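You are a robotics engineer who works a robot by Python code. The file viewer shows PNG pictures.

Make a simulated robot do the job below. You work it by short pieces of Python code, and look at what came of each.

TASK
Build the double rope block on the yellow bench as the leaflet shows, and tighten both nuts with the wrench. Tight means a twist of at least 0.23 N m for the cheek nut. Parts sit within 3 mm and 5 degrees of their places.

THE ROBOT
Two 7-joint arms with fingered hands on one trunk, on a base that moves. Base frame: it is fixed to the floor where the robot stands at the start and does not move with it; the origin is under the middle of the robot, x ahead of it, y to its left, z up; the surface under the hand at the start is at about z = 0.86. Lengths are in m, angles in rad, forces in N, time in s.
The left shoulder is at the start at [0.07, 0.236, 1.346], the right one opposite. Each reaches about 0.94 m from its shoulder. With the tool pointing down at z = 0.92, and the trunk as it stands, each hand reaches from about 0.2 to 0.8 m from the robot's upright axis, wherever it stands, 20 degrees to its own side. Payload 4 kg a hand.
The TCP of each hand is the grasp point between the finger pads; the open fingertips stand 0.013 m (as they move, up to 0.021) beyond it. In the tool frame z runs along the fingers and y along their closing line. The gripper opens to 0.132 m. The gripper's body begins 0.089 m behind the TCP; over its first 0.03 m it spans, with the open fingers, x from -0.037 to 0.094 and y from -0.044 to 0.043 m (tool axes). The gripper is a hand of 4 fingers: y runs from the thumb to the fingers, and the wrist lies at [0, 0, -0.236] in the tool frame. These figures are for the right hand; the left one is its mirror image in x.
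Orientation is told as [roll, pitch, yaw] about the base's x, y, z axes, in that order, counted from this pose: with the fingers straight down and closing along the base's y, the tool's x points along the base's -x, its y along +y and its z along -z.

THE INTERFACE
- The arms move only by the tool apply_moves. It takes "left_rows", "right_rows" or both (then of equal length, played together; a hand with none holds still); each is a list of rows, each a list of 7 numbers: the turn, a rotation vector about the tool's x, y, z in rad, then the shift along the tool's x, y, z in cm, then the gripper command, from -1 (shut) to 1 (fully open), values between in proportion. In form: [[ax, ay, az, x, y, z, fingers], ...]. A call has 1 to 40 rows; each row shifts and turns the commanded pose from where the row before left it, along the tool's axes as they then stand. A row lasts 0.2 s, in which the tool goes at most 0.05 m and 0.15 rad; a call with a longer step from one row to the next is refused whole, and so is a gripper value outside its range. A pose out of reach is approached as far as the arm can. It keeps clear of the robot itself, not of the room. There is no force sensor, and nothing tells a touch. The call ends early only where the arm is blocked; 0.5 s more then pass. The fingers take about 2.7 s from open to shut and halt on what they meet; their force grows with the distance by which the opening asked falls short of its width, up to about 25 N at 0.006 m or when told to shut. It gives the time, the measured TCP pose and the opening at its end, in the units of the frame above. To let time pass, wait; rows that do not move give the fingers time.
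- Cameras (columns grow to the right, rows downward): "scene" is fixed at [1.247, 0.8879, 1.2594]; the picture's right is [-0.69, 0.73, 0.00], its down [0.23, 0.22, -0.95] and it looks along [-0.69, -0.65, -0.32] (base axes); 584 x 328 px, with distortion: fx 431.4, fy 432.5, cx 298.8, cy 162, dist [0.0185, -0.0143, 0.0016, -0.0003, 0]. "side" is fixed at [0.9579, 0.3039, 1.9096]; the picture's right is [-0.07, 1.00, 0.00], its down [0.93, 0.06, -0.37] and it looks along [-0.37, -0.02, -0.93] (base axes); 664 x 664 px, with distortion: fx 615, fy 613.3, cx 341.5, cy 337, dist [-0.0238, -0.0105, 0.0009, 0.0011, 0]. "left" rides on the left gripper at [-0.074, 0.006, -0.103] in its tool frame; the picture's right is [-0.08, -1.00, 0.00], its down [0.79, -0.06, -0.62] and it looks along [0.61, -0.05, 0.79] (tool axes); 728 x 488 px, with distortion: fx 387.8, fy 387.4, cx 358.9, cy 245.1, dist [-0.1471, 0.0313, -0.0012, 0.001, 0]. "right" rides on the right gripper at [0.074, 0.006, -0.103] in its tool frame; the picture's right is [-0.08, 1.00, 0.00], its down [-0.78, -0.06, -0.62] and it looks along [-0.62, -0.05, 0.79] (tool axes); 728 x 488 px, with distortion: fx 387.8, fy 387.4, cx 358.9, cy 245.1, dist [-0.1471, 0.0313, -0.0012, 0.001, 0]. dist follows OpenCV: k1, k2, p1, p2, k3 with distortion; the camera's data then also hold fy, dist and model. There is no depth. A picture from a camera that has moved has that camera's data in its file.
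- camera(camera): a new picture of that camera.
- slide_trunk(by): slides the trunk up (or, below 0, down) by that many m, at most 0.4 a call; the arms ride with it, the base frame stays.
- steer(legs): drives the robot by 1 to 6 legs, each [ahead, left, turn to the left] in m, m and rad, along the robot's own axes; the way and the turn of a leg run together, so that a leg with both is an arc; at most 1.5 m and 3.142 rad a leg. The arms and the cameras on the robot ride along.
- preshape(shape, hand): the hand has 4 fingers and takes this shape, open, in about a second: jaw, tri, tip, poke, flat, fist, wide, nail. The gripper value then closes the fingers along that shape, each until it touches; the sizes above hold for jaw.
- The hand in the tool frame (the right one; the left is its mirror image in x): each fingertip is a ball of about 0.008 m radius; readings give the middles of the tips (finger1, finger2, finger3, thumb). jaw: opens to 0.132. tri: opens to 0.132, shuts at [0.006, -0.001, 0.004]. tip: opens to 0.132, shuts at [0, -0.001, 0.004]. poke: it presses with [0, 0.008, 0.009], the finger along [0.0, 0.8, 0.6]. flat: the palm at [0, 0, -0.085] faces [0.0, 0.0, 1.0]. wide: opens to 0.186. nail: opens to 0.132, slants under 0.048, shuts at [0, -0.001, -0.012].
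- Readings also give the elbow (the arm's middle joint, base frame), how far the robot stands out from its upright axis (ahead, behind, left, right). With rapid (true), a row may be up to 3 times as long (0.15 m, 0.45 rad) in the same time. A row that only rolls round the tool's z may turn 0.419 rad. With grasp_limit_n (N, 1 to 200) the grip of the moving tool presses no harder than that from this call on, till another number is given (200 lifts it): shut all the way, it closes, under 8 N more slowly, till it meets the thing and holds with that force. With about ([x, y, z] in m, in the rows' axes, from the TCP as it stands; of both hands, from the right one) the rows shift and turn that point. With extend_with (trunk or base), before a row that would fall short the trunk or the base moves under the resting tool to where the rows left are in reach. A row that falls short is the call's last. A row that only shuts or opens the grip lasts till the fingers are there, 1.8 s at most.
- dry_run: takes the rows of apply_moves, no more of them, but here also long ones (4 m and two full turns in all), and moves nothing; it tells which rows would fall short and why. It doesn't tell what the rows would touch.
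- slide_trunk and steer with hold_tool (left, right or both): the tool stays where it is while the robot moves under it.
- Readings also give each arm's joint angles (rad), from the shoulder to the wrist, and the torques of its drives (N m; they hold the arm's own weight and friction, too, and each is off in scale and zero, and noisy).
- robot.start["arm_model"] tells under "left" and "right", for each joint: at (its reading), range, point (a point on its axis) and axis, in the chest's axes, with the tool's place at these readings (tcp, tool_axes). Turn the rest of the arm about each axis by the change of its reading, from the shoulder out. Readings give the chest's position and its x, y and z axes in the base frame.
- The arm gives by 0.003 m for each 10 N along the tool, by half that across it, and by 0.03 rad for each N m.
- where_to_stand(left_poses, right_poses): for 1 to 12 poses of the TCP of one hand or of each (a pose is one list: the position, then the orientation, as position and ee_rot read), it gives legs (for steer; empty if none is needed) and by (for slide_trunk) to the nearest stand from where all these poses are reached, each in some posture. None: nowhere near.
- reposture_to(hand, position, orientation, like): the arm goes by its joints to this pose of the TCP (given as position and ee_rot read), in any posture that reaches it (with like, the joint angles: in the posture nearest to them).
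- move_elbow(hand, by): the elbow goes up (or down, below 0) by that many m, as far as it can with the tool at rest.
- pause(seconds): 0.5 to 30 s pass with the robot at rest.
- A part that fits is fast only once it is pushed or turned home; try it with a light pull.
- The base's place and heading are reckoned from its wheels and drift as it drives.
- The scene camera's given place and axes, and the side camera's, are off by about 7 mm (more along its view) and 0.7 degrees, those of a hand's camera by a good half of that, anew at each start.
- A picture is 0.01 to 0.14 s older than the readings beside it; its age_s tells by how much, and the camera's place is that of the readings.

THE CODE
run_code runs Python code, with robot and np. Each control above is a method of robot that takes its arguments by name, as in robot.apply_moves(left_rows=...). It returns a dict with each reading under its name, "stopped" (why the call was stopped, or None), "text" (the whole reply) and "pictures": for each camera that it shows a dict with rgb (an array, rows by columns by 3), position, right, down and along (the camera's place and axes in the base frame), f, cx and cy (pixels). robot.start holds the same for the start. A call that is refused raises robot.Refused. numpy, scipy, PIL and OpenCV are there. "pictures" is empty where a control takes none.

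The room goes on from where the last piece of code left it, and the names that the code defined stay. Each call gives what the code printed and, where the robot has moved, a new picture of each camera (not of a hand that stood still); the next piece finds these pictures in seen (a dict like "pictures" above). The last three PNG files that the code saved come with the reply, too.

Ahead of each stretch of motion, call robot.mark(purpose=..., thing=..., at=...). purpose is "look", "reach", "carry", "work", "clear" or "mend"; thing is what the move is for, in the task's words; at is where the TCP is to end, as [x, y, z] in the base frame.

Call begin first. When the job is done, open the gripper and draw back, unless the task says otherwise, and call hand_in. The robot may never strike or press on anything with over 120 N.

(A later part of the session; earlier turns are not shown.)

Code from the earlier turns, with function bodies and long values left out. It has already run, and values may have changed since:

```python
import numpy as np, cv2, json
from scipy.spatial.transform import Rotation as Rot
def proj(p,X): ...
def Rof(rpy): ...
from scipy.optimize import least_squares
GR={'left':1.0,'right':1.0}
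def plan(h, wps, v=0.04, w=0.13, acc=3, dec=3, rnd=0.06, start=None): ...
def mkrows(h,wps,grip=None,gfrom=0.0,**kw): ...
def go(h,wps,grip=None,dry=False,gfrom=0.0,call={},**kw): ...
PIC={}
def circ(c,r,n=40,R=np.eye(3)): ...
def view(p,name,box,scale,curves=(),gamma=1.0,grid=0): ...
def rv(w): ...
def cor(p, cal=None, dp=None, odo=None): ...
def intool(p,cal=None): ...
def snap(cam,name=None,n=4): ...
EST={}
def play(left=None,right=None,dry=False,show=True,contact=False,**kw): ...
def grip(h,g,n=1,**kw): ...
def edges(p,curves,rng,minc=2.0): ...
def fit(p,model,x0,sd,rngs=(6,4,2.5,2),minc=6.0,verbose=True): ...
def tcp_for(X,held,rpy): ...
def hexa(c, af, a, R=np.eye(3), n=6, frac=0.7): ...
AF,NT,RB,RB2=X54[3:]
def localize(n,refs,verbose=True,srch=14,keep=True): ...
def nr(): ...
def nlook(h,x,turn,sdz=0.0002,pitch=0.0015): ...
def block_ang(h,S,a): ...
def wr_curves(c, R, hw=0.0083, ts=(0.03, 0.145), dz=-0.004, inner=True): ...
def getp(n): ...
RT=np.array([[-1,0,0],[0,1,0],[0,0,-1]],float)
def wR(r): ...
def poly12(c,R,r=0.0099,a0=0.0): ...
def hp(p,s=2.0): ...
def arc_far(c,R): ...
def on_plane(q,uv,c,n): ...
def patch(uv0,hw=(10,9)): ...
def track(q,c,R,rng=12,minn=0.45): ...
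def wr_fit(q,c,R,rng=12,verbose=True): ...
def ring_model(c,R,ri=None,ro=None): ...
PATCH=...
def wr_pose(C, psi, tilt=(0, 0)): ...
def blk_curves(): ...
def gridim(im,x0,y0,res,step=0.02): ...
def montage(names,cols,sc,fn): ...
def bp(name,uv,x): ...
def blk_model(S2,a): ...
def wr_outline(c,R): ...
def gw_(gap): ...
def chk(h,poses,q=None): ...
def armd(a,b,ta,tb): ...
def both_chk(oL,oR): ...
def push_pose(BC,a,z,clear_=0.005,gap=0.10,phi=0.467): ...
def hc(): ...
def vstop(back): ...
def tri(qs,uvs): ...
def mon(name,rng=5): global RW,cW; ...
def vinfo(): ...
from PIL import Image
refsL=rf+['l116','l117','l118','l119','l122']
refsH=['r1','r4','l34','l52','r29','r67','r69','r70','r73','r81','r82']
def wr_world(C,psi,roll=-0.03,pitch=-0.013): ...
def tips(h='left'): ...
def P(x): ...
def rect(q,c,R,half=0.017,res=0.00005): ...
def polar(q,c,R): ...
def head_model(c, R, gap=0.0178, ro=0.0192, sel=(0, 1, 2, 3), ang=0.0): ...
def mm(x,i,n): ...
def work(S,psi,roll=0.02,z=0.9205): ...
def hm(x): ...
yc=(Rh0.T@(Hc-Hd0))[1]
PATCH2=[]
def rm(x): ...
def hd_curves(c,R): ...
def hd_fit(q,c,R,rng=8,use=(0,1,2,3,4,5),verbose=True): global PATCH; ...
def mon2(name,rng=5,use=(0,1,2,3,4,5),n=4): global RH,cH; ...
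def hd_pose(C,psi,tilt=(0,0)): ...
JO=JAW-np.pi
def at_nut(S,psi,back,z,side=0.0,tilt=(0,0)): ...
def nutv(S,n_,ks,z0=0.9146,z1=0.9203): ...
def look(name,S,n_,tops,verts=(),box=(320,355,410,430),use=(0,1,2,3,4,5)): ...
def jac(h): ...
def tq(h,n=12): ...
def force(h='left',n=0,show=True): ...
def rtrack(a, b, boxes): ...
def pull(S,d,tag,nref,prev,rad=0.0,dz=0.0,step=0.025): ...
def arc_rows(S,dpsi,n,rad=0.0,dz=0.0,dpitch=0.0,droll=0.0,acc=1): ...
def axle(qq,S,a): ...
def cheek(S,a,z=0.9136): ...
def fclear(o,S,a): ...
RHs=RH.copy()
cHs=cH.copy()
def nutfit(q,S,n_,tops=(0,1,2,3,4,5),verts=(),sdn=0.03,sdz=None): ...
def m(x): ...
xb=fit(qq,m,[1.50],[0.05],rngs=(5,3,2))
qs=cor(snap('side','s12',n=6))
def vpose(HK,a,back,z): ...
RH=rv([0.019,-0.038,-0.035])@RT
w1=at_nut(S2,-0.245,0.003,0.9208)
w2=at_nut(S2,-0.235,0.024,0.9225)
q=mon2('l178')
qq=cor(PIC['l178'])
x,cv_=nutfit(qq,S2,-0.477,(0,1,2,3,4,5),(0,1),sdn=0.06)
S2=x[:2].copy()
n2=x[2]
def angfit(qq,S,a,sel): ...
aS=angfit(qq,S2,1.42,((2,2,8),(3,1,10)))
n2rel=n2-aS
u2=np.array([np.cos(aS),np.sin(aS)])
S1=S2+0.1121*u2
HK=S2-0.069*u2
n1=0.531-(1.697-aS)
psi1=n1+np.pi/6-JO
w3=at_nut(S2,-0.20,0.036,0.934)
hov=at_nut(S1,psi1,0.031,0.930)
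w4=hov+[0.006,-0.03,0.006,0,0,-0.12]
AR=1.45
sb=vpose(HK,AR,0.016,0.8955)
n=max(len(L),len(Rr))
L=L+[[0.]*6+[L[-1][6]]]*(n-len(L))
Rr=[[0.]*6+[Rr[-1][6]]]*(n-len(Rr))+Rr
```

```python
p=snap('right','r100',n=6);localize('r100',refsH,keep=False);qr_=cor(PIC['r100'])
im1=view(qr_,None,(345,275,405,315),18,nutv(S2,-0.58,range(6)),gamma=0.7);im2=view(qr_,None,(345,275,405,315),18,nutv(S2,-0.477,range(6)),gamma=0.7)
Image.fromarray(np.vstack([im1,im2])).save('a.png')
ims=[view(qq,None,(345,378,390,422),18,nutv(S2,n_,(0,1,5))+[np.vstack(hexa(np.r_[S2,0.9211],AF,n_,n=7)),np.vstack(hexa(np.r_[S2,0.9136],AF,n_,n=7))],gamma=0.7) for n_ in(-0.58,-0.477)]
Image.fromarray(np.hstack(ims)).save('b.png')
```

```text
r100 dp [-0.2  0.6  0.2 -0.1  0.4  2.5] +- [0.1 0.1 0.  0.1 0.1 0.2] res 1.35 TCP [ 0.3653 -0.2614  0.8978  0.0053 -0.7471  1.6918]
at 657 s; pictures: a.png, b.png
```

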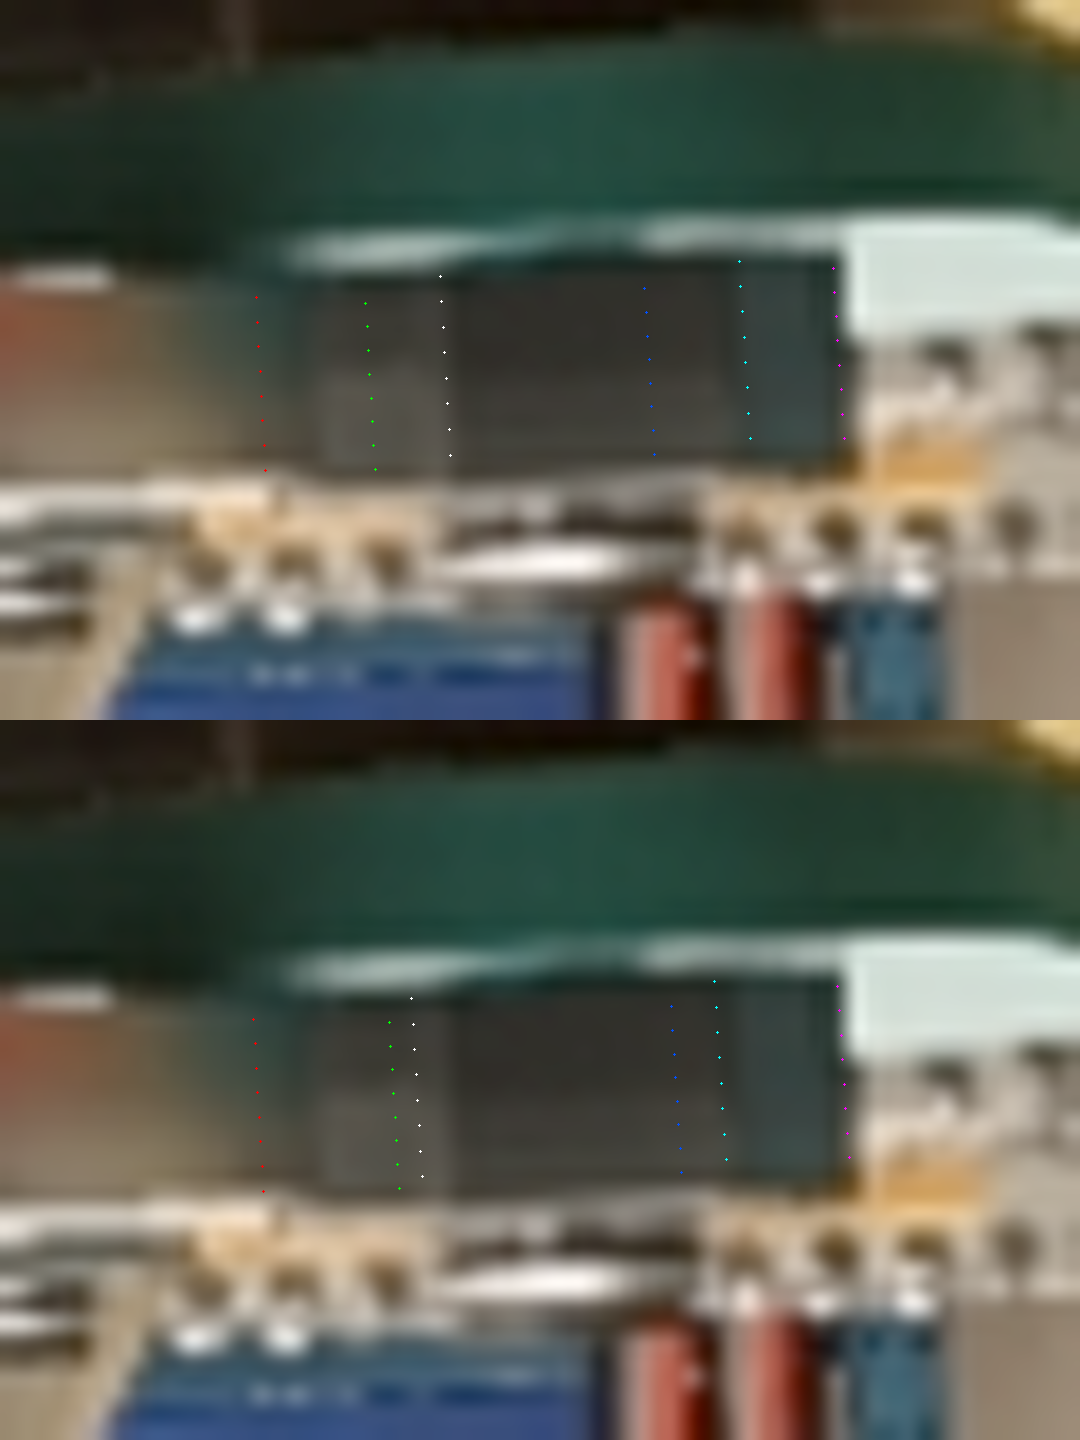

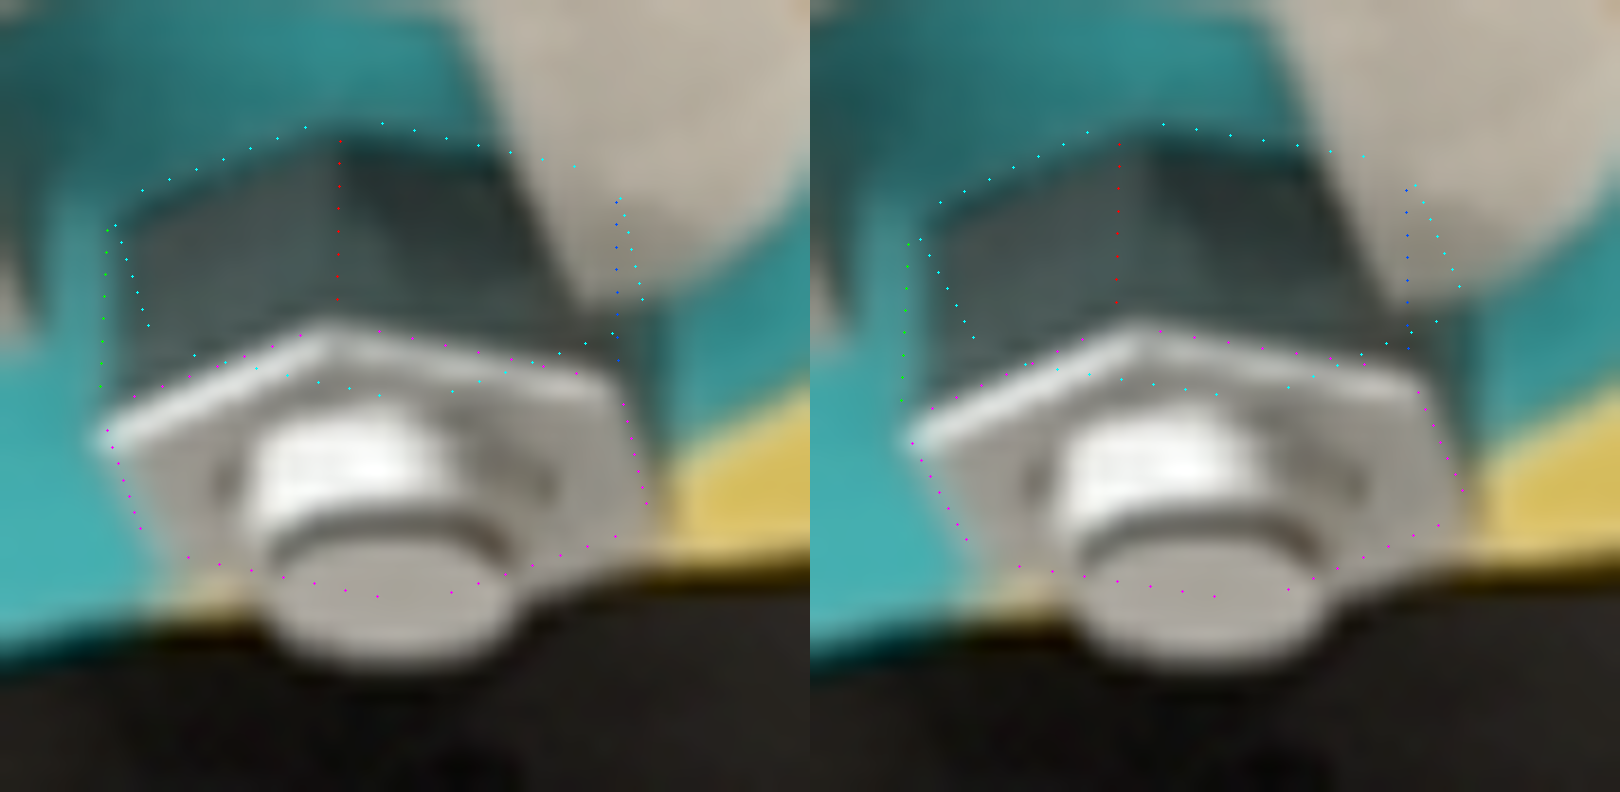

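```python
n2rel=-0.54-1.43
r=play(left=L,right=Rr)
x,Hw,Rh,qq=look('l179',S1,n1,(0,1,2,3,4),(0,1),box=(320,355,410,430))
snap('right','r101',n=4);localize('r101',refsH,keep=False)
```

```text
left [0.4777, 0.0426, 0.9311] [0.029, 0.052, 0.495] gap 0.014 q [1.618, 0.415, -1.97, 1.974, -1.185, -0.052, -0.784] clr 0.037
right [0.3338, -0.2644, 0.8971] [0.009, -0.748, 1.447] gap 0.0295 q [1.375, 1.239, -2.011, 1.829, -0.731, 0.497, -1.21] clr 0.343
t 659.8 chest z 1.3465
 read-plan [-2.   0.6  0.7 -3.4 -1.9  5.2]
 read-plan [-0.7 -0.6  1.4  2.7  1.4 -0.6]
t 659.8 left gap 0.014 [[15.2, 4.5], [15.6, 4.9], [14.5, 4.8], [-17.0, 3.2]] d2 32.6 tq [18.3, 0.64, 9.15, 1.23, 0.22, 0.01, -0.07]
head top [ 0.1087 -0.0076  0.009 ] rot [-0.062 -0.069 -0.044] +- [0.0001 0.     0.0002 0.0101 0.0027 0.0008] ncc [0.88, 0.93, 0.91, 0.89, 0.92] res 0.37 grip pt [0.0009 0.0001 0.0044]
l179 dp [-0.4 -0.8 -1.7  0.1  1.7 -1.1] +- [0.1 0.1 0.1 0.2 0.2 0.2] res 0.47 TCP [0.4778 0.0426 0.9298 0.0303 0.0529 0.4969]
fit [ 0.3654 -0.0365  0.281 ] +- [0.0002 0.0001 0.0319] n 41 res px 0.28
head [ 0.3854 -0.0157  0.9263] [ 0.093 -0.018  0.537] back 28.85 side -0.02 jaw-nut angle 0.001
r101 dp [ 1.   0.9 -1.2  2.1  0.5  0.6] +- [0.1 0.2 0.1 0.2 0.2 0.4] res 0.78 TCP [ 0.3358 -0.2625  0.8955  0.0102 -0.7502  1.4496]
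at 660 s; pictures: scene, right, left, side, b.png
```

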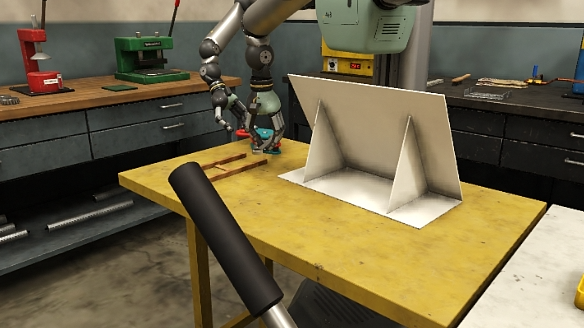

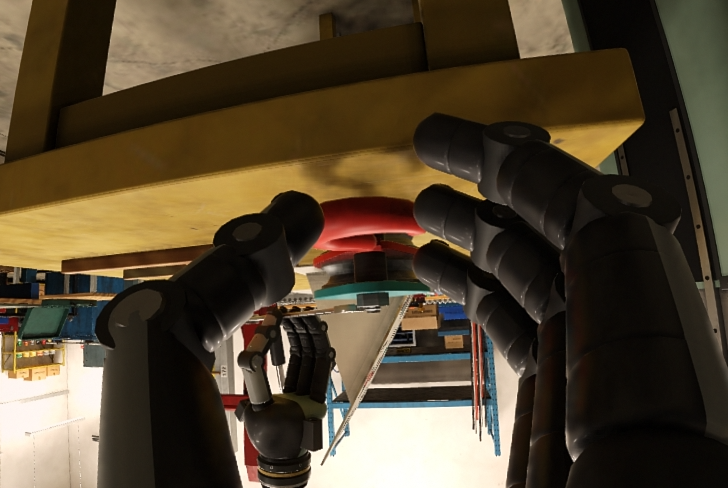

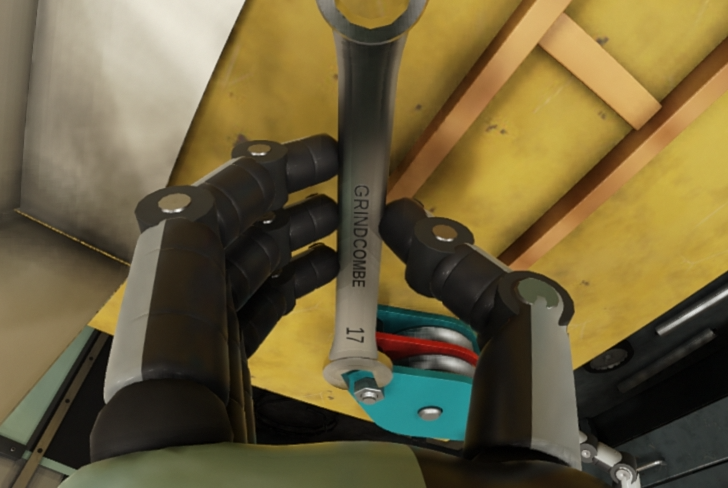

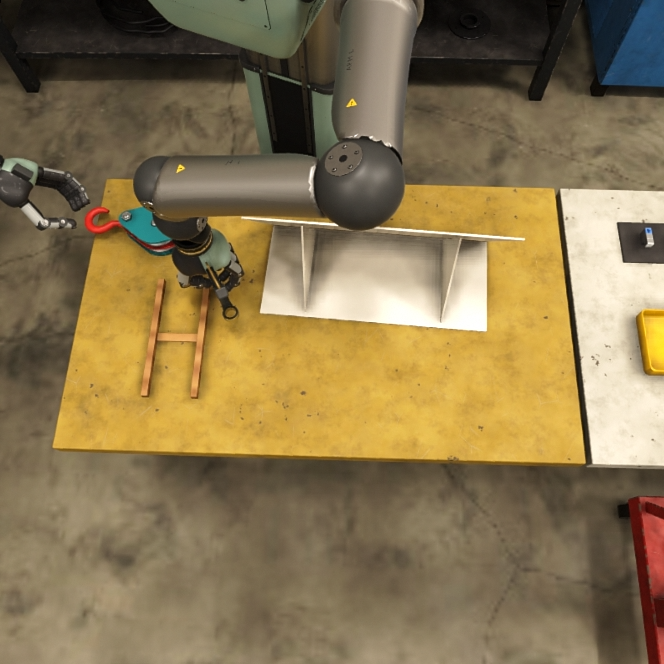

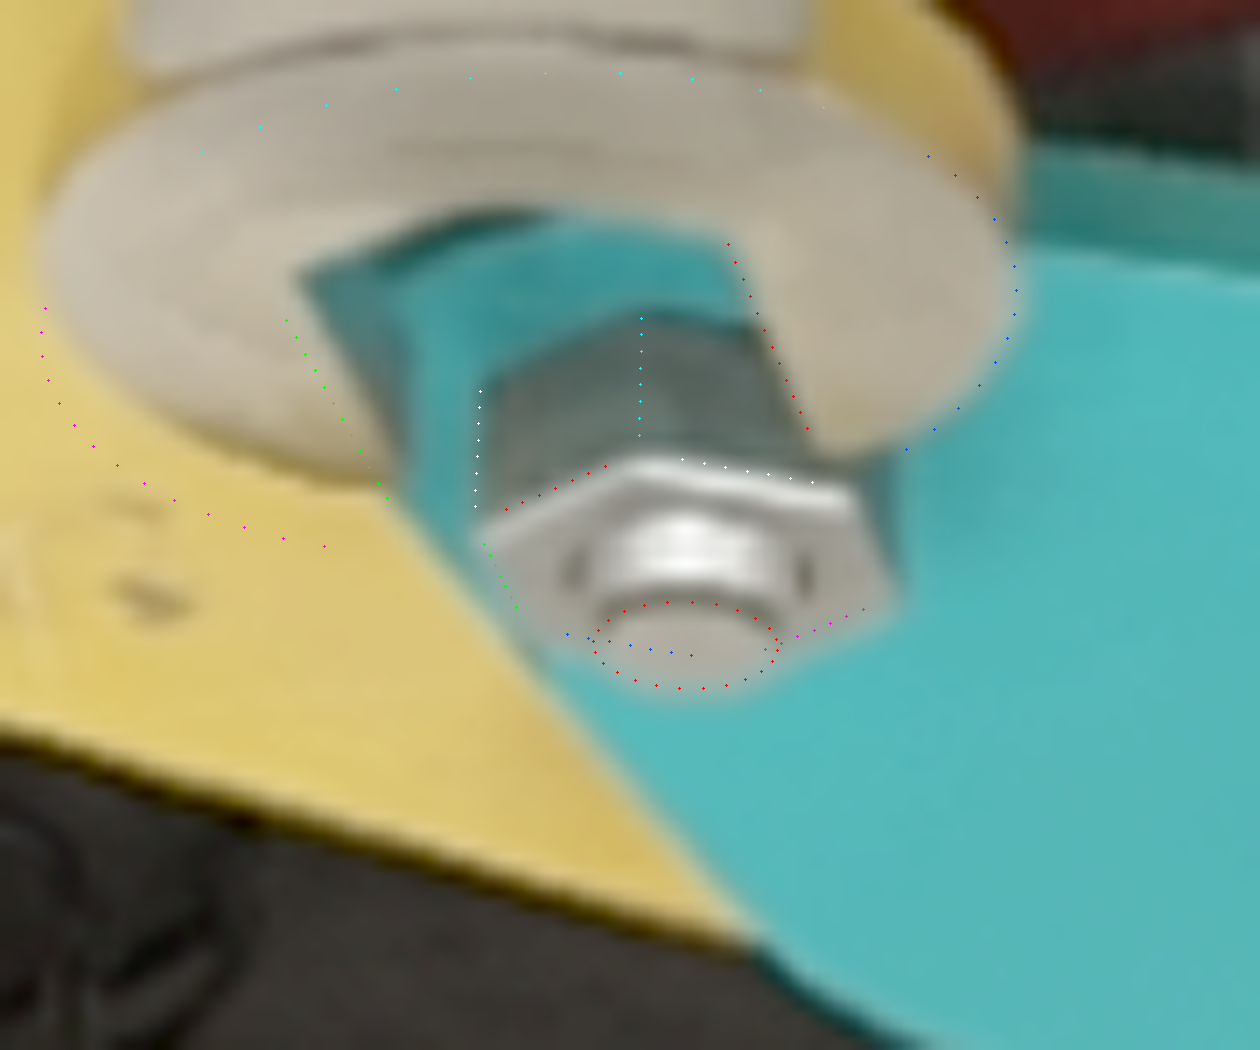

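```python
RH=rv([0.03,-0.095,-0.04])@RT;cH=np.array([0.0004,0.0002,0.0037])-RH@np.array([0.108,yc,-0.0032])
cH,RH=hd_fit(intool(PIC['l179']),cH,RH,4);cH,RH=hd_fit(intool(PIC['l179']),cH,RH,3)
e=EST['left'];Hw=e[:3]+Rof(e[3:])@cH;Rh=Rof(e[3:])@RH;print(Hw,Rot.from_matrix(Rh).as_euler('xyz'))
view(qq,'a.png',(300,340,420,430),10,hd_curves(Hw,Rh)[:5],gamma=0.7)
qr_=cor(PIC['r101']);cvs=hd_curves(Hw,Rh)[:5];cvs=[np.vstack(cvs),np.vstack(cvs)-Rh[:,2]*0.0066]
view(qr_,'b.png',(260,270,420,340),9,cvs,gamma=0.7)
```

```text
head top [ 0.109  -0.0075  0.0108] rot [ 0.034 -0.085 -0.04 ] +- [0.0001 0.     0.0002 0.006  0.0017 0.0009] ncc [0.97, 0.97, 0.95, 0.94, 0.96] res 0.39 grip pt [ 0.0013 -0.0001  0.005 ]
head top [ 0.1091 -0.0075  0.0108] rot [ 0.032 -0.085 -0.04 ] +- [0.0001 0.     0.0002 0.0061 0.0016 0.0009] ncc [0.97, 0.97, 0.95, 0.94, 0.96] res 0.32 grip pt [ 0.0014 -0.0001  0.005 ]
[ 0.3849 -0.0158  0.9245] [-0.0015 -0.0326  0.5357]
at 660 s; pictures: a.png, b.png
```

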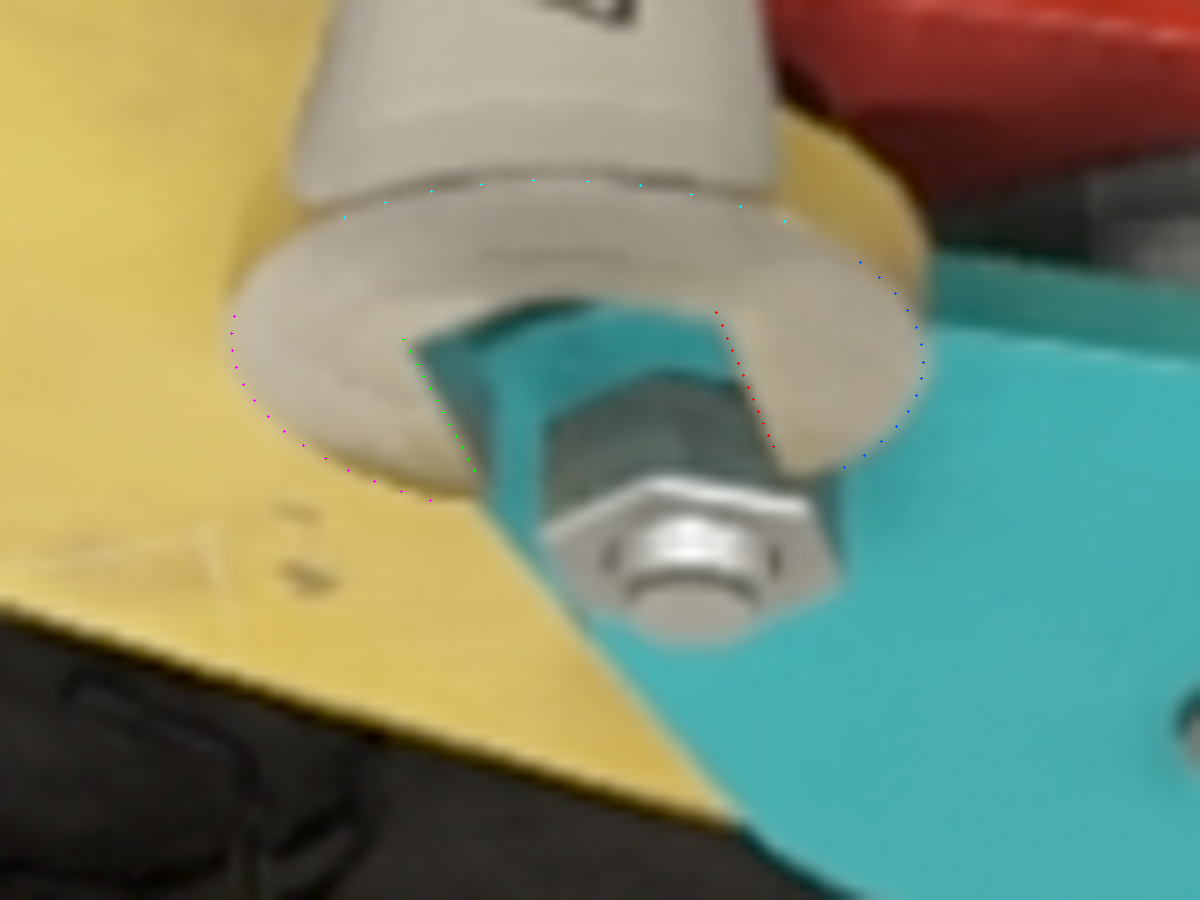

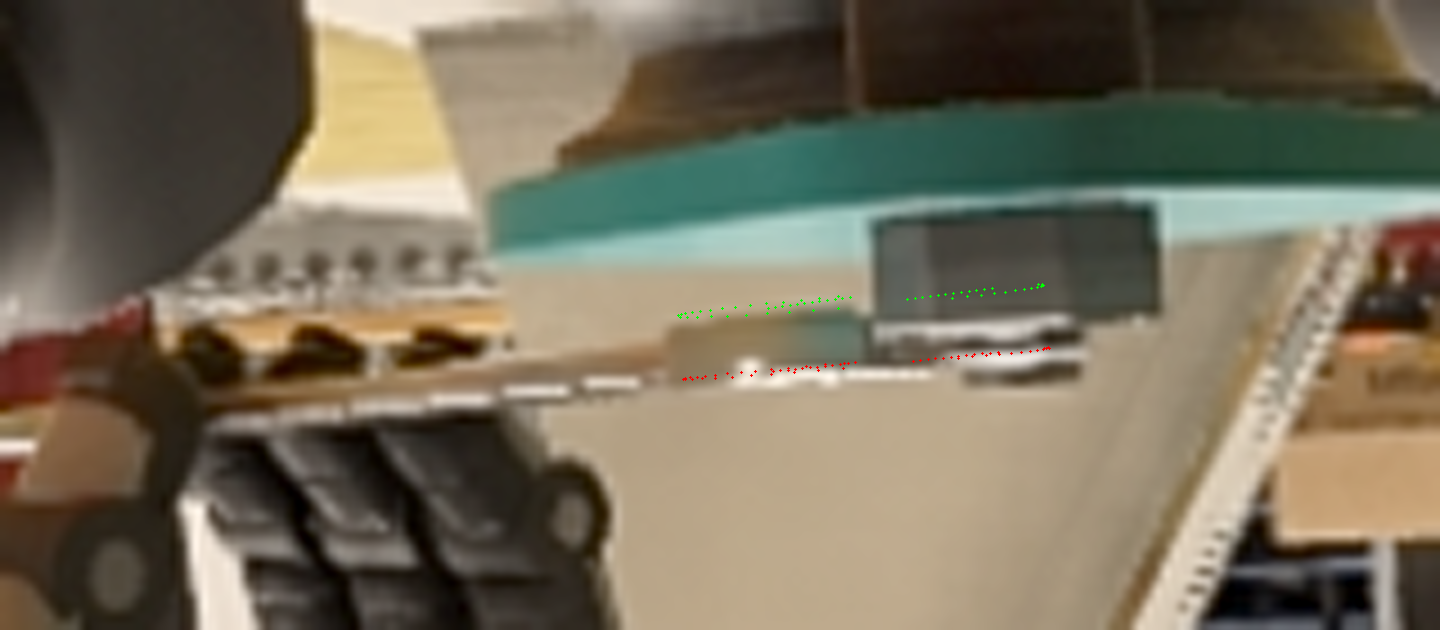

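```python
S1=x[:2].copy();n1=0.27
def hd_at_grip(G,psi,t=0.108,tilt=(0,0)):
    Rw=rv([0,0,psi])@rv([tilt[0],tilt[1],0]);return hd_pose(np.array(G)-Rw@[t,yc,-0.0032],psi,tilt)
dn=hd_at_grip([0.505,-0.0300,0.8775],1.35,tilt=(0,-0.01));e=EST['left'].copy();print(e,dn)
w1=e+[0.012,-0.012,0.004,0,0.02,0.1];w2=dn+[0,0.004,0.045,0,0,-0.15];w3=dn+[0,0,0.012,0,0,0]
w0,out=plan('left',[w1,w2,w3],v=0.016,w=0.09,acc=2,dec=2,rnd=0.02)
print(np.array([o[:3]+Rof(o[3:])@cH for o in out]).round(3))
robot.mark(purpose='mend',thing='wrench',at=[float(v) for v in dn[:3]])
r=go('left',[w1,w2,w3],v=0.016,w=0.09,acc=2,dec=2,rnd=0.02)
q=mon2('l180',rng=7);localize('l180',refsL,keep=False)
e=EST['left'];Rh=Rof(e[3:])@RH;Hw=e[:3]+Rof(e[3:])@cH;print(Hw,Rot.from_matrix(Rh).as_euler('xyz'),Hw+Rh@[0.108,yc,-0.0032])
view(intool(q),'a.png',(200,0,528,460),2.5,hd_curves(cH,RH))
```

```text
[0.4778 0.0426 0.9298 0.0303 0.0529 0.4969] [ 0.5055 -0.0283  0.8824  0.0309  0.0756  1.3112]
[[ 0.39  -0.022  0.926]
 [ 0.399 -0.033  0.929]
 [ 0.409 -0.049  0.929]
 [ 0.418 -0.063  0.929]
 [ 0.428 -0.078  0.928]
 [ 0.437 -0.091  0.927]
 [ 0.447 -0.104  0.926]
 [ 0.458 -0.116  0.924]
 [ 0.468 -0.126  0.918]
 [ 0.477 -0.133  0.906]
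 [ 0.482 -0.135  0.897]
 [ 0.484 -0.136  0.892]]
left [0.5062, -0.0295, 0.8959] [0.029, 0.073, 1.309] gap 0.014 q [1.484, 0.295, -1.887, 1.702, -1.169, -0.094, -0.11] clr 0.083
t 662.5 chest z 1.3443
 read-plan [ 1.6  0.   1.5 -1.9 -2.6  0.4]
t 662.5 left gap 0.014 [[15.2, 4.5], [15.6, 4.9], [14.5, 4.8], [-17.0, 3.2]] d2 32.6 tq [19.5, 0.82, 9.41, 1.47, 0.29, -0.07, -0.11]
head top [ 0.1077 -0.0074  0.0118] rot [ 0.02  -0.108 -0.041] +- [0.0001 0.     0.0002 0.0055 0.0015 0.0008] ncc [0.95, 0.97, 0.96, 0.95, 0.96] res 0.21 grip pt [ 0.0002 -0.      0.0034]
l180 dp [-0.4  0.2 -1.1 -1.4  1.3 -1. ] +- [0.1 0.  0.  0.2 0.1 0.2] res 0.43 TCP [ 0.5063 -0.0283  0.895   0.0301  0.0739  1.3098]
[ 0.4852 -0.1348  0.891 ] [ 0.0112 -0.0352  1.3484] [ 0.5061 -0.0287  0.8916]
at 662 s; pictures: scene, left, side, a.png
```

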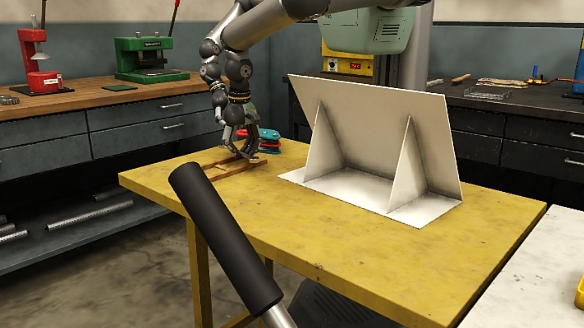

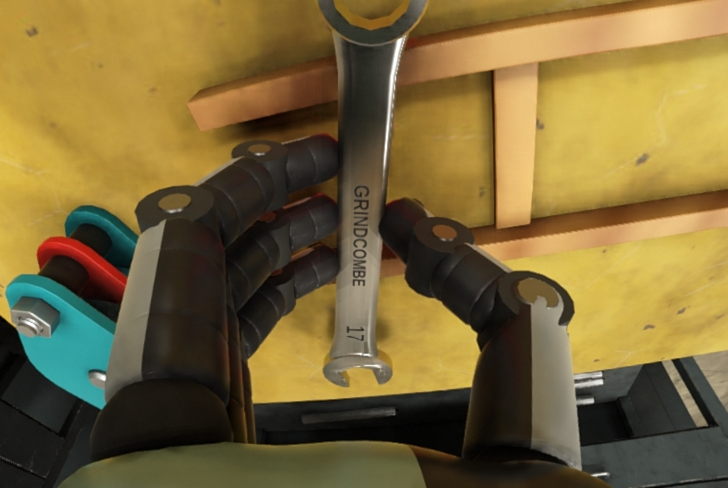

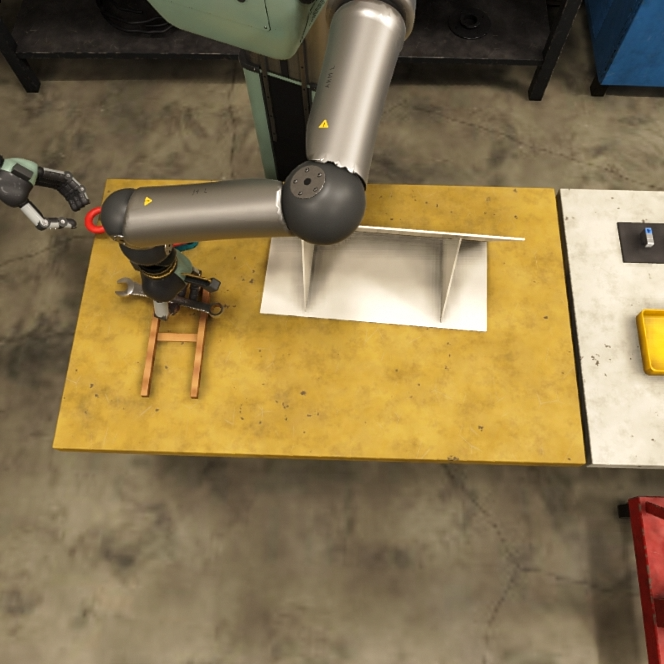

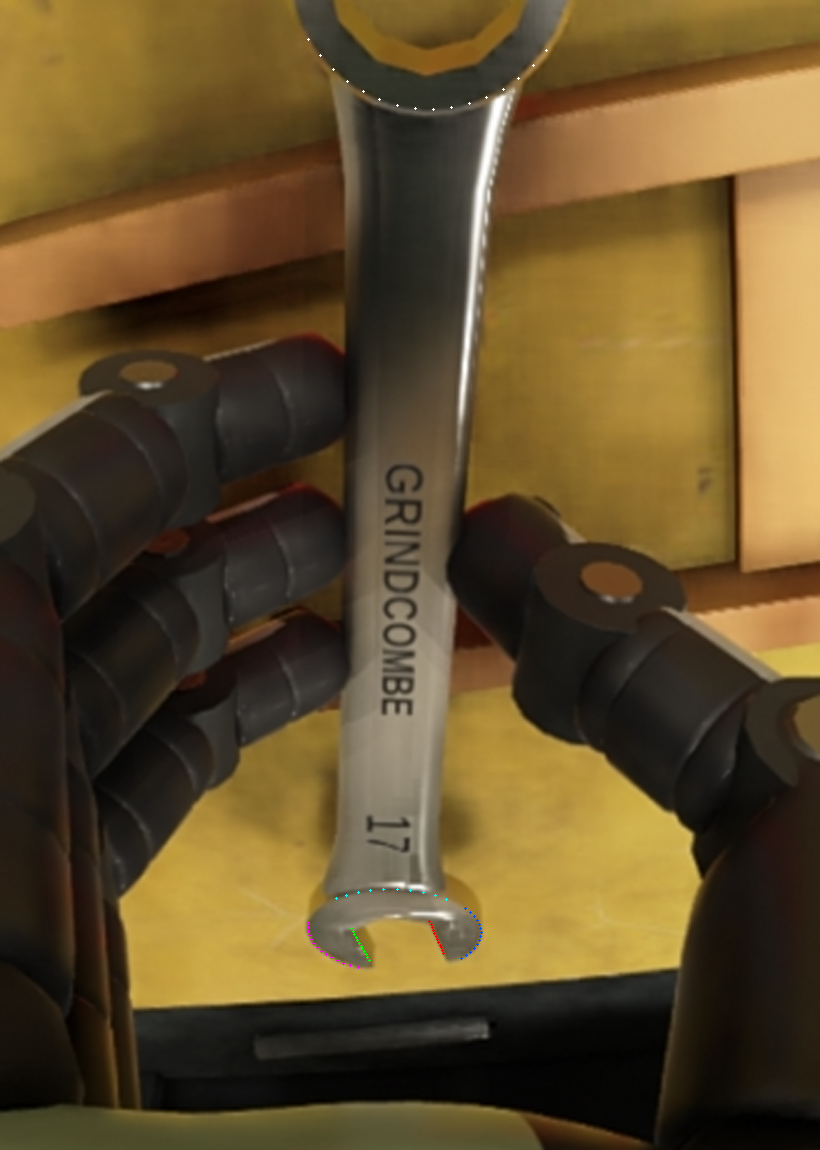

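```python
e=EST['left'].copy();dn=e+[-0.0005,-0.0005,-0.0146,0,0.01,0]
L=mkrows('left',[dn],v=0.005,acc=1,dec=2)
g=gw_(0.028);L+=[[0.]*6+[g]]
uw=np.array([np.cos(1.349),np.sin(1.349)])
Gn=np.r_[dn[:2]-0.0072*uw,0.8767]
tg=tcp_for(Gn,np.array([0,-0.0005,0.0008]),[0.07,0,1.345]);print(dn,tg)
GR['left']=g
L+=mkrows('left',[tg],v=0.005,w=0.05,acc=0,dec=1,start=dn)
robot.mark(purpose='mend',thing='wrench',at=[float(v) for v in tg[:3]])
r=play(left=L);tips()
q=snap('left','l181',n=6);localize('l181',refsL,keep=False);qq=cor(PIC['l181'])
Rw=rv([0,0,1.349]);c=np.r_[dn[:2],0.8767]-Rw@[0.108,yc,-0.0032]
def flat_fit(qq,c,psi,zc=0.8799):
    global PATCH
    PATCH=PATCH2;x=np.r_[c[:2],psi]
    for tr,er in((10,6),(3,3),(1.5,1.5)):
        P_=lambda x:(np.r_[x[:2],zc],rv([0,0,x[2]]))
        T=track(qq,*P_(x),tr);E=edges(qq,hd_curves(*P_(x))[:5],er,4)
        def f(x):
            c1,R1=P_(x);return np.concatenate([(((proj(qq,k)-e)*n).sum(1)/1.0)[ok] for k,(e,n,ok) in zip(hd_curves(c1,R1)[:5],E)]+[(proj(qq,c1+R1@X)-uv)/0.25 for X,uv,_ in T])
        s=least_squares(f,x,loss='soft_l1',x_scale=[.001,.001,.01]);x=s.x
    print('flat',x.round(4),[round(float(t[2]),2) for t in T],np.median(np.abs(s.fun)).round(2));return P_(x)
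c,Rw=flat_fit(qq,c,1.349);e=EST['left'];cH=Rof(e[3:]).T@(c-e[:3]);RH=Rof(e[3:]).T@Rw
print(cH,Rot.from_matrix(RH@RT.T).as_rotvec(),[(cH+RH@[t,yc,-0.0032]).round(4) for t in(0.078,0.101,0.124)])
hd_fit(intool(q),cH,RH,3)
view(qq,'a.png',(200,0,528,460),2.5,hd_curves(c,Rw))
```

```text
[ 0.5058 -0.0288  0.8804  0.0301  0.0839  1.3098] [ 0.5038 -0.0357  0.8775  0.07    0.      1.345 ]
left [0.5033, -0.0364, 0.8772] [0.067, 0.003, 1.349] gap 0.0276 q [1.456, 0.199, -1.902, 1.574, -1.22, -0.051, -0.086] clr 0.081
t 665.5 chest z 1.3443
 read-plan [ 0.4  0.5 -0.3 -3.   3.   6.6]
t 665.5 left gap 0.0276 [[21.6, 5.3], [21.7, 4.9], [21.8, 4.6], [-23.9, 3.9]] d2 45.6 tq [20.26, 0.45, 8.57, 1.05, -0.04, 0.01, -0.02]
l181 dp [-0.6 -0.1 -0.4  0.   1.9 -1.4] +- [0.1 0.  0.  0.2 0.1 0.2] res 0.45 TCP [ 0.5039 -0.0356  0.8775  0.0685  0.0018  1.3499]
flat [ 0.4853 -0.1353  1.3473] [0.99, 0.97, 0.94, 0.93, 0.81] 0.28
[ 0.1014 -0.0035 -0.0025] [ 0.0685 -0.0019  0.0025] [array([ 0.0234, -0.001 ,  0.0008]), array([ 0.0004, -0.001 ,  0.0007]), array([-0.0226, -0.0011,  0.0007])]
head top [ 0.1015 -0.0036 -0.0022] rot [ 0.025 -0.002  0.002] +- [0.0001 0.0001 0.0002 0.0063 0.0015 0.0007] ncc [0.98, 0.97, 0.93, 0.93, 0.8] res 0.27 grip pt [-0.0065 -0.001   0.0009]
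at 666 s; pictures: scene, left, side, a.png
```

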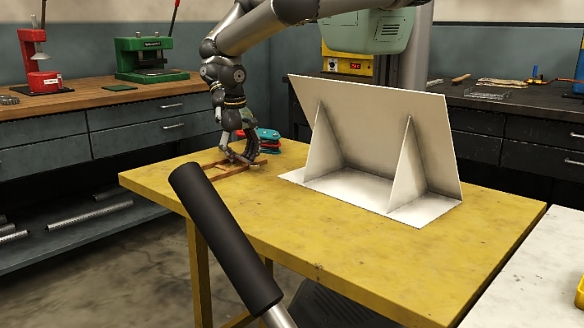

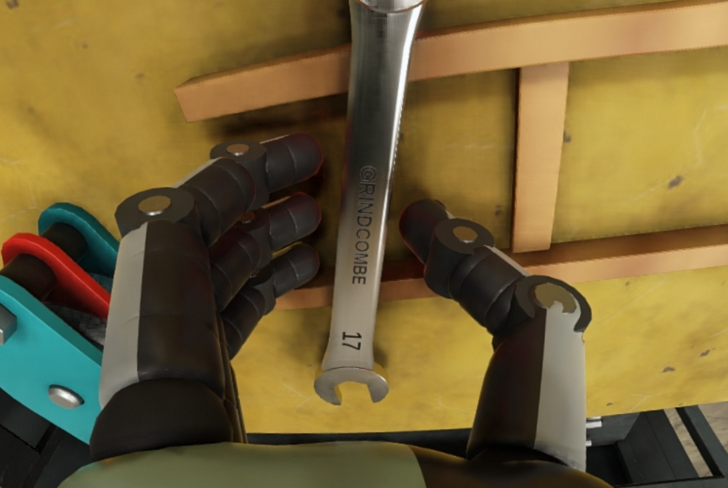

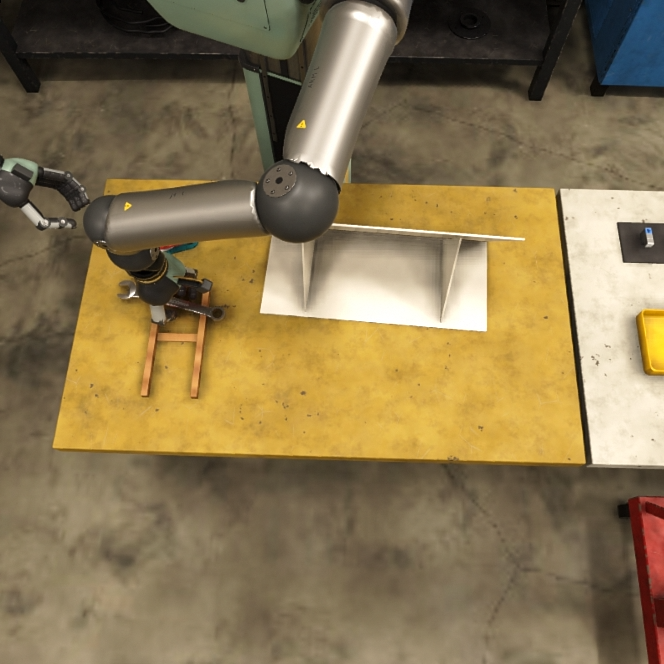

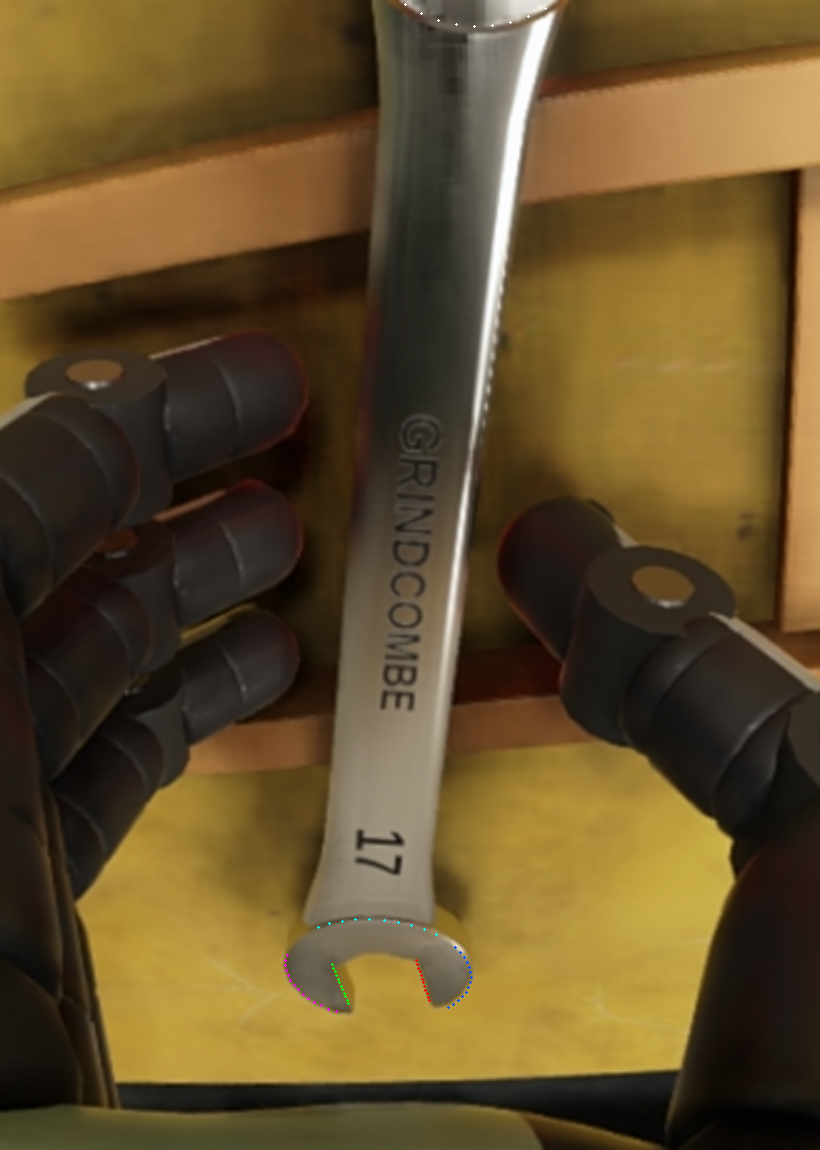

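```python
TG=0.1014
def hd_fit(q,c,R,rng=8,use=(0,1,2,3,4,5),verbose=True,sdp=(0.0004,0.002,0.0005)):
    global PATCH
    PATCH=PATCH2;piv=np.array([TG,yc,-0.0032])
    def pose_(x):
        R1=rv(x[3:])@R;return c+R@piv+x[:3]-R1@piv,R1
    x=np.zeros(6);sd=np.array([*sdp,.03,.1,.05]);cv=lambda x:[hd_curves(*pose_(x))[i] for i in use]
    for it,(tr,er) in enumerate(((rng,0),(3,3),(2,2),(1,1.5))):
        T=track(q,*pose_(x),tr);E=edges(q,cv(x),er,4) if er else None
        def f(x):
            c1,R1=pose_(x)
            return np.concatenate(([(((proj(q,k)-e)*n).sum(1)/0.6)[ok] for k,(e,n,ok) in zip(cv(x),E)] if E else [])+[(proj(q,c1+R1@X)-uv)/0.2 for X,uv,_ in T]+[x/sd])
        s=least_squares(f,x,loss='soft_l1',x_scale=sd);x=s.x
    c1,R1=pose_(x)
    if verbose: print('head top',c1.round(4),'rot',Rot.from_matrix(R1@RT.T).as_rotvec().round(3),'ncc',[round(float(t[2]),2) for t in T],'res',np.median(np.abs(s.fun)).round(2),'grip pt',(c1+R1@piv).round(4))
    return c1,R1
def mon2(name,rng=7,use=(0,1,2,3,4),n=4):
    global cH,RH
    q=snap('left',name,n=n);tips();cH,RH=hd_fit(intool(q),cH,RH,rng,(0,1,2,3,4));return q
cH,RH=hd_fit(intool(PIC['l181']),cH,RH,3,(0,1,2,3,4))
robot.mark(purpose='reach',thing='wrench',at=[float(v) for v in tg[:3]])
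r=grip('left',gw_(0.010),grasp_limit_n=14)
q=mon2('l182')
view(intool(q),'a.png',(200,0,528,460),2.5,hd_curves(cH,RH))
```

```text
head top [ 0.1014 -0.0036 -0.0023] rot [ 0.027 -0.003  0.002] ncc [0.98, 0.97, 0.94, 0.93, 0.8] res 0.2 grip pt [-0.     -0.0009  0.0007]
left [0.5035, -0.0364, 0.8769] [0.065, 0.003, 1.348] gap 0.0093 q [1.454, 0.199, -1.902, 1.574, -1.218, -0.052, -0.086] clr 0.08
t 667.0 chest z 1.3443
 read-plan [ 0.5  0.4 -0.6 -3.5  1.2  0.7]
t 667.0 left gap 0.0093 [[7.9, 2.9], [8.8, 2.6], [7.1, 2.8], [-7.1, 0.6]] d2 16.1 tq [20.0, -0.08, 9.38, 1.19, 0.05, 0.1, -0.08]
head top [ 0.1014 -0.0033 -0.0029] rot [0.045 0.002 0.002] ncc [] res 0.12 grip pt [-0.     -0.0007  0.0007]
at 667 s; pictures: scene, left, side, a.png
```

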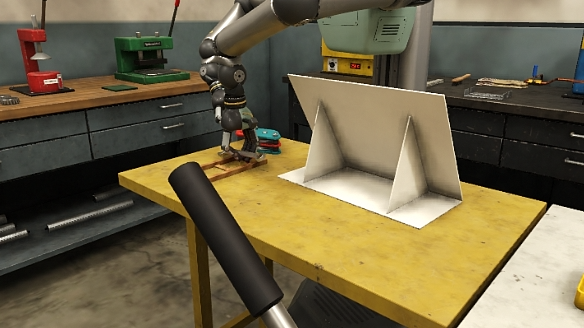

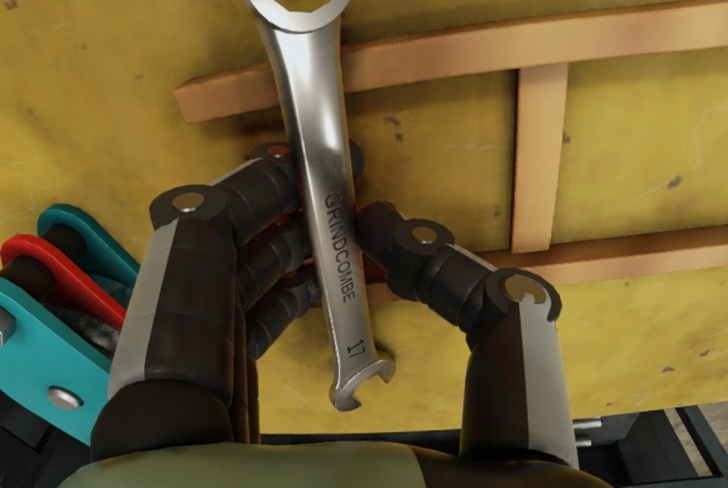

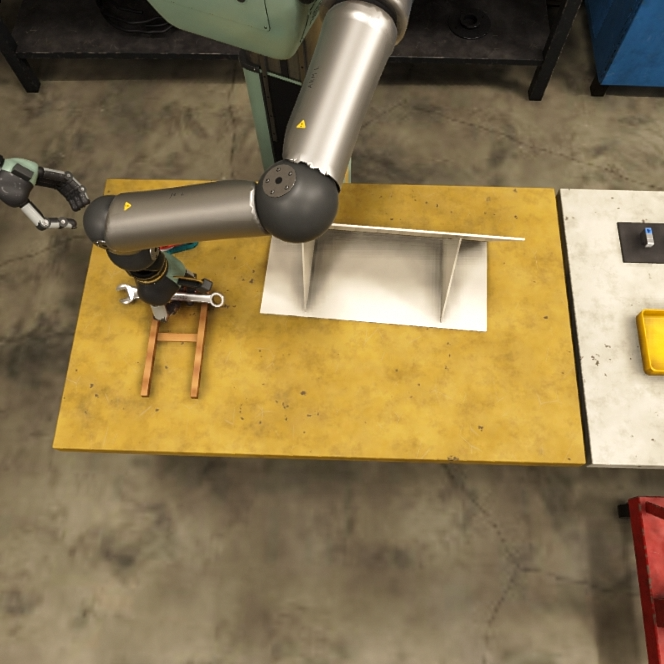

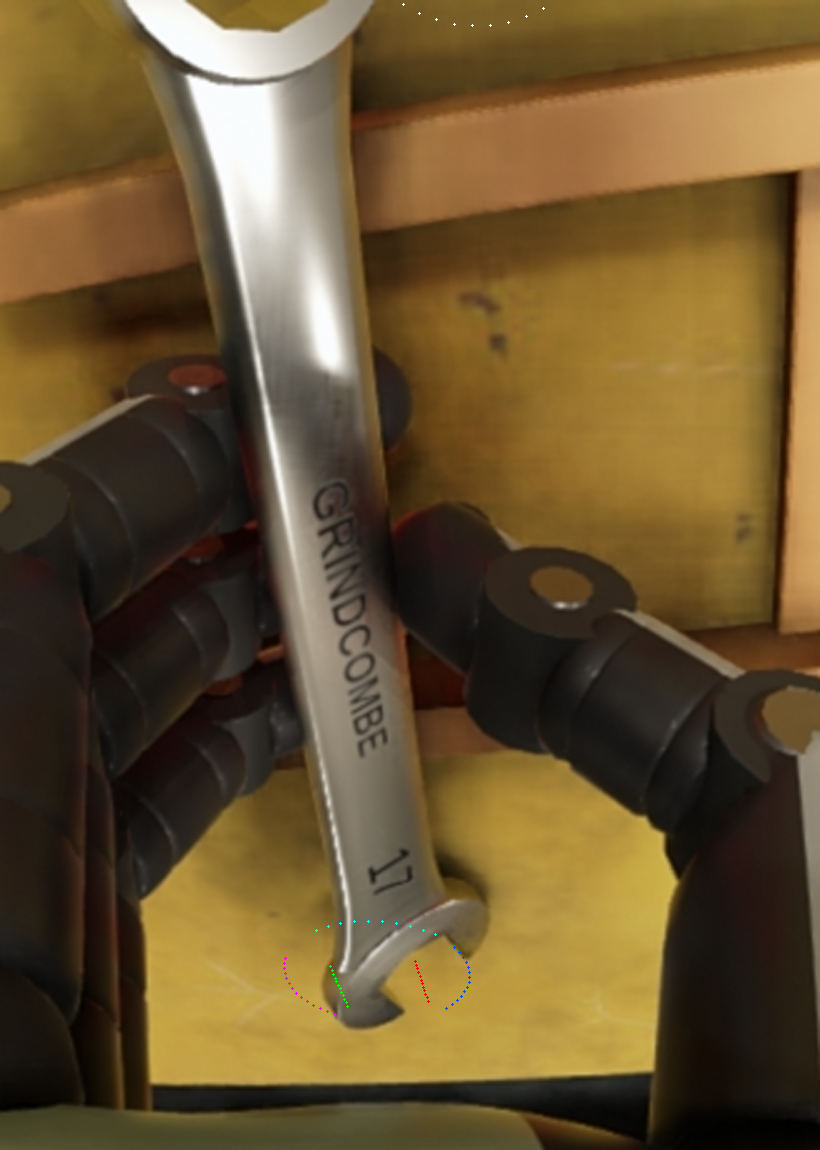

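```python
import inspect
from PIL import Image
pl=snap('left','l183'); ps=snap('side','s13'); pr=snap('right','r102')
Image.fromarray(pl['rgb'].astype(np.uint8)).resize((1456,976),Image.LANCZOS).save('a.png')
Image.fromarray(ps['rgb'].astype(np.uint8)).resize((1328,1328),Image.LANCZOS).save('b.png')
Image.fromarray(pr['rgb'].astype(np.uint8)).resize((1456,976),Image.LANCZOS).save('c.png')
tips('left')
```

```text
t 667.0 left gap 0.0093 [[7.9, 2.9], [8.8, 2.6], [7.1, 2.8], [-7.1, 0.6]] d2 16.1 tq [20.0, -0.08, 9.38, 1.19, 0.05, 0.1, -0.08]
at 667 s; pictures: a.png, b.png, c.png
```

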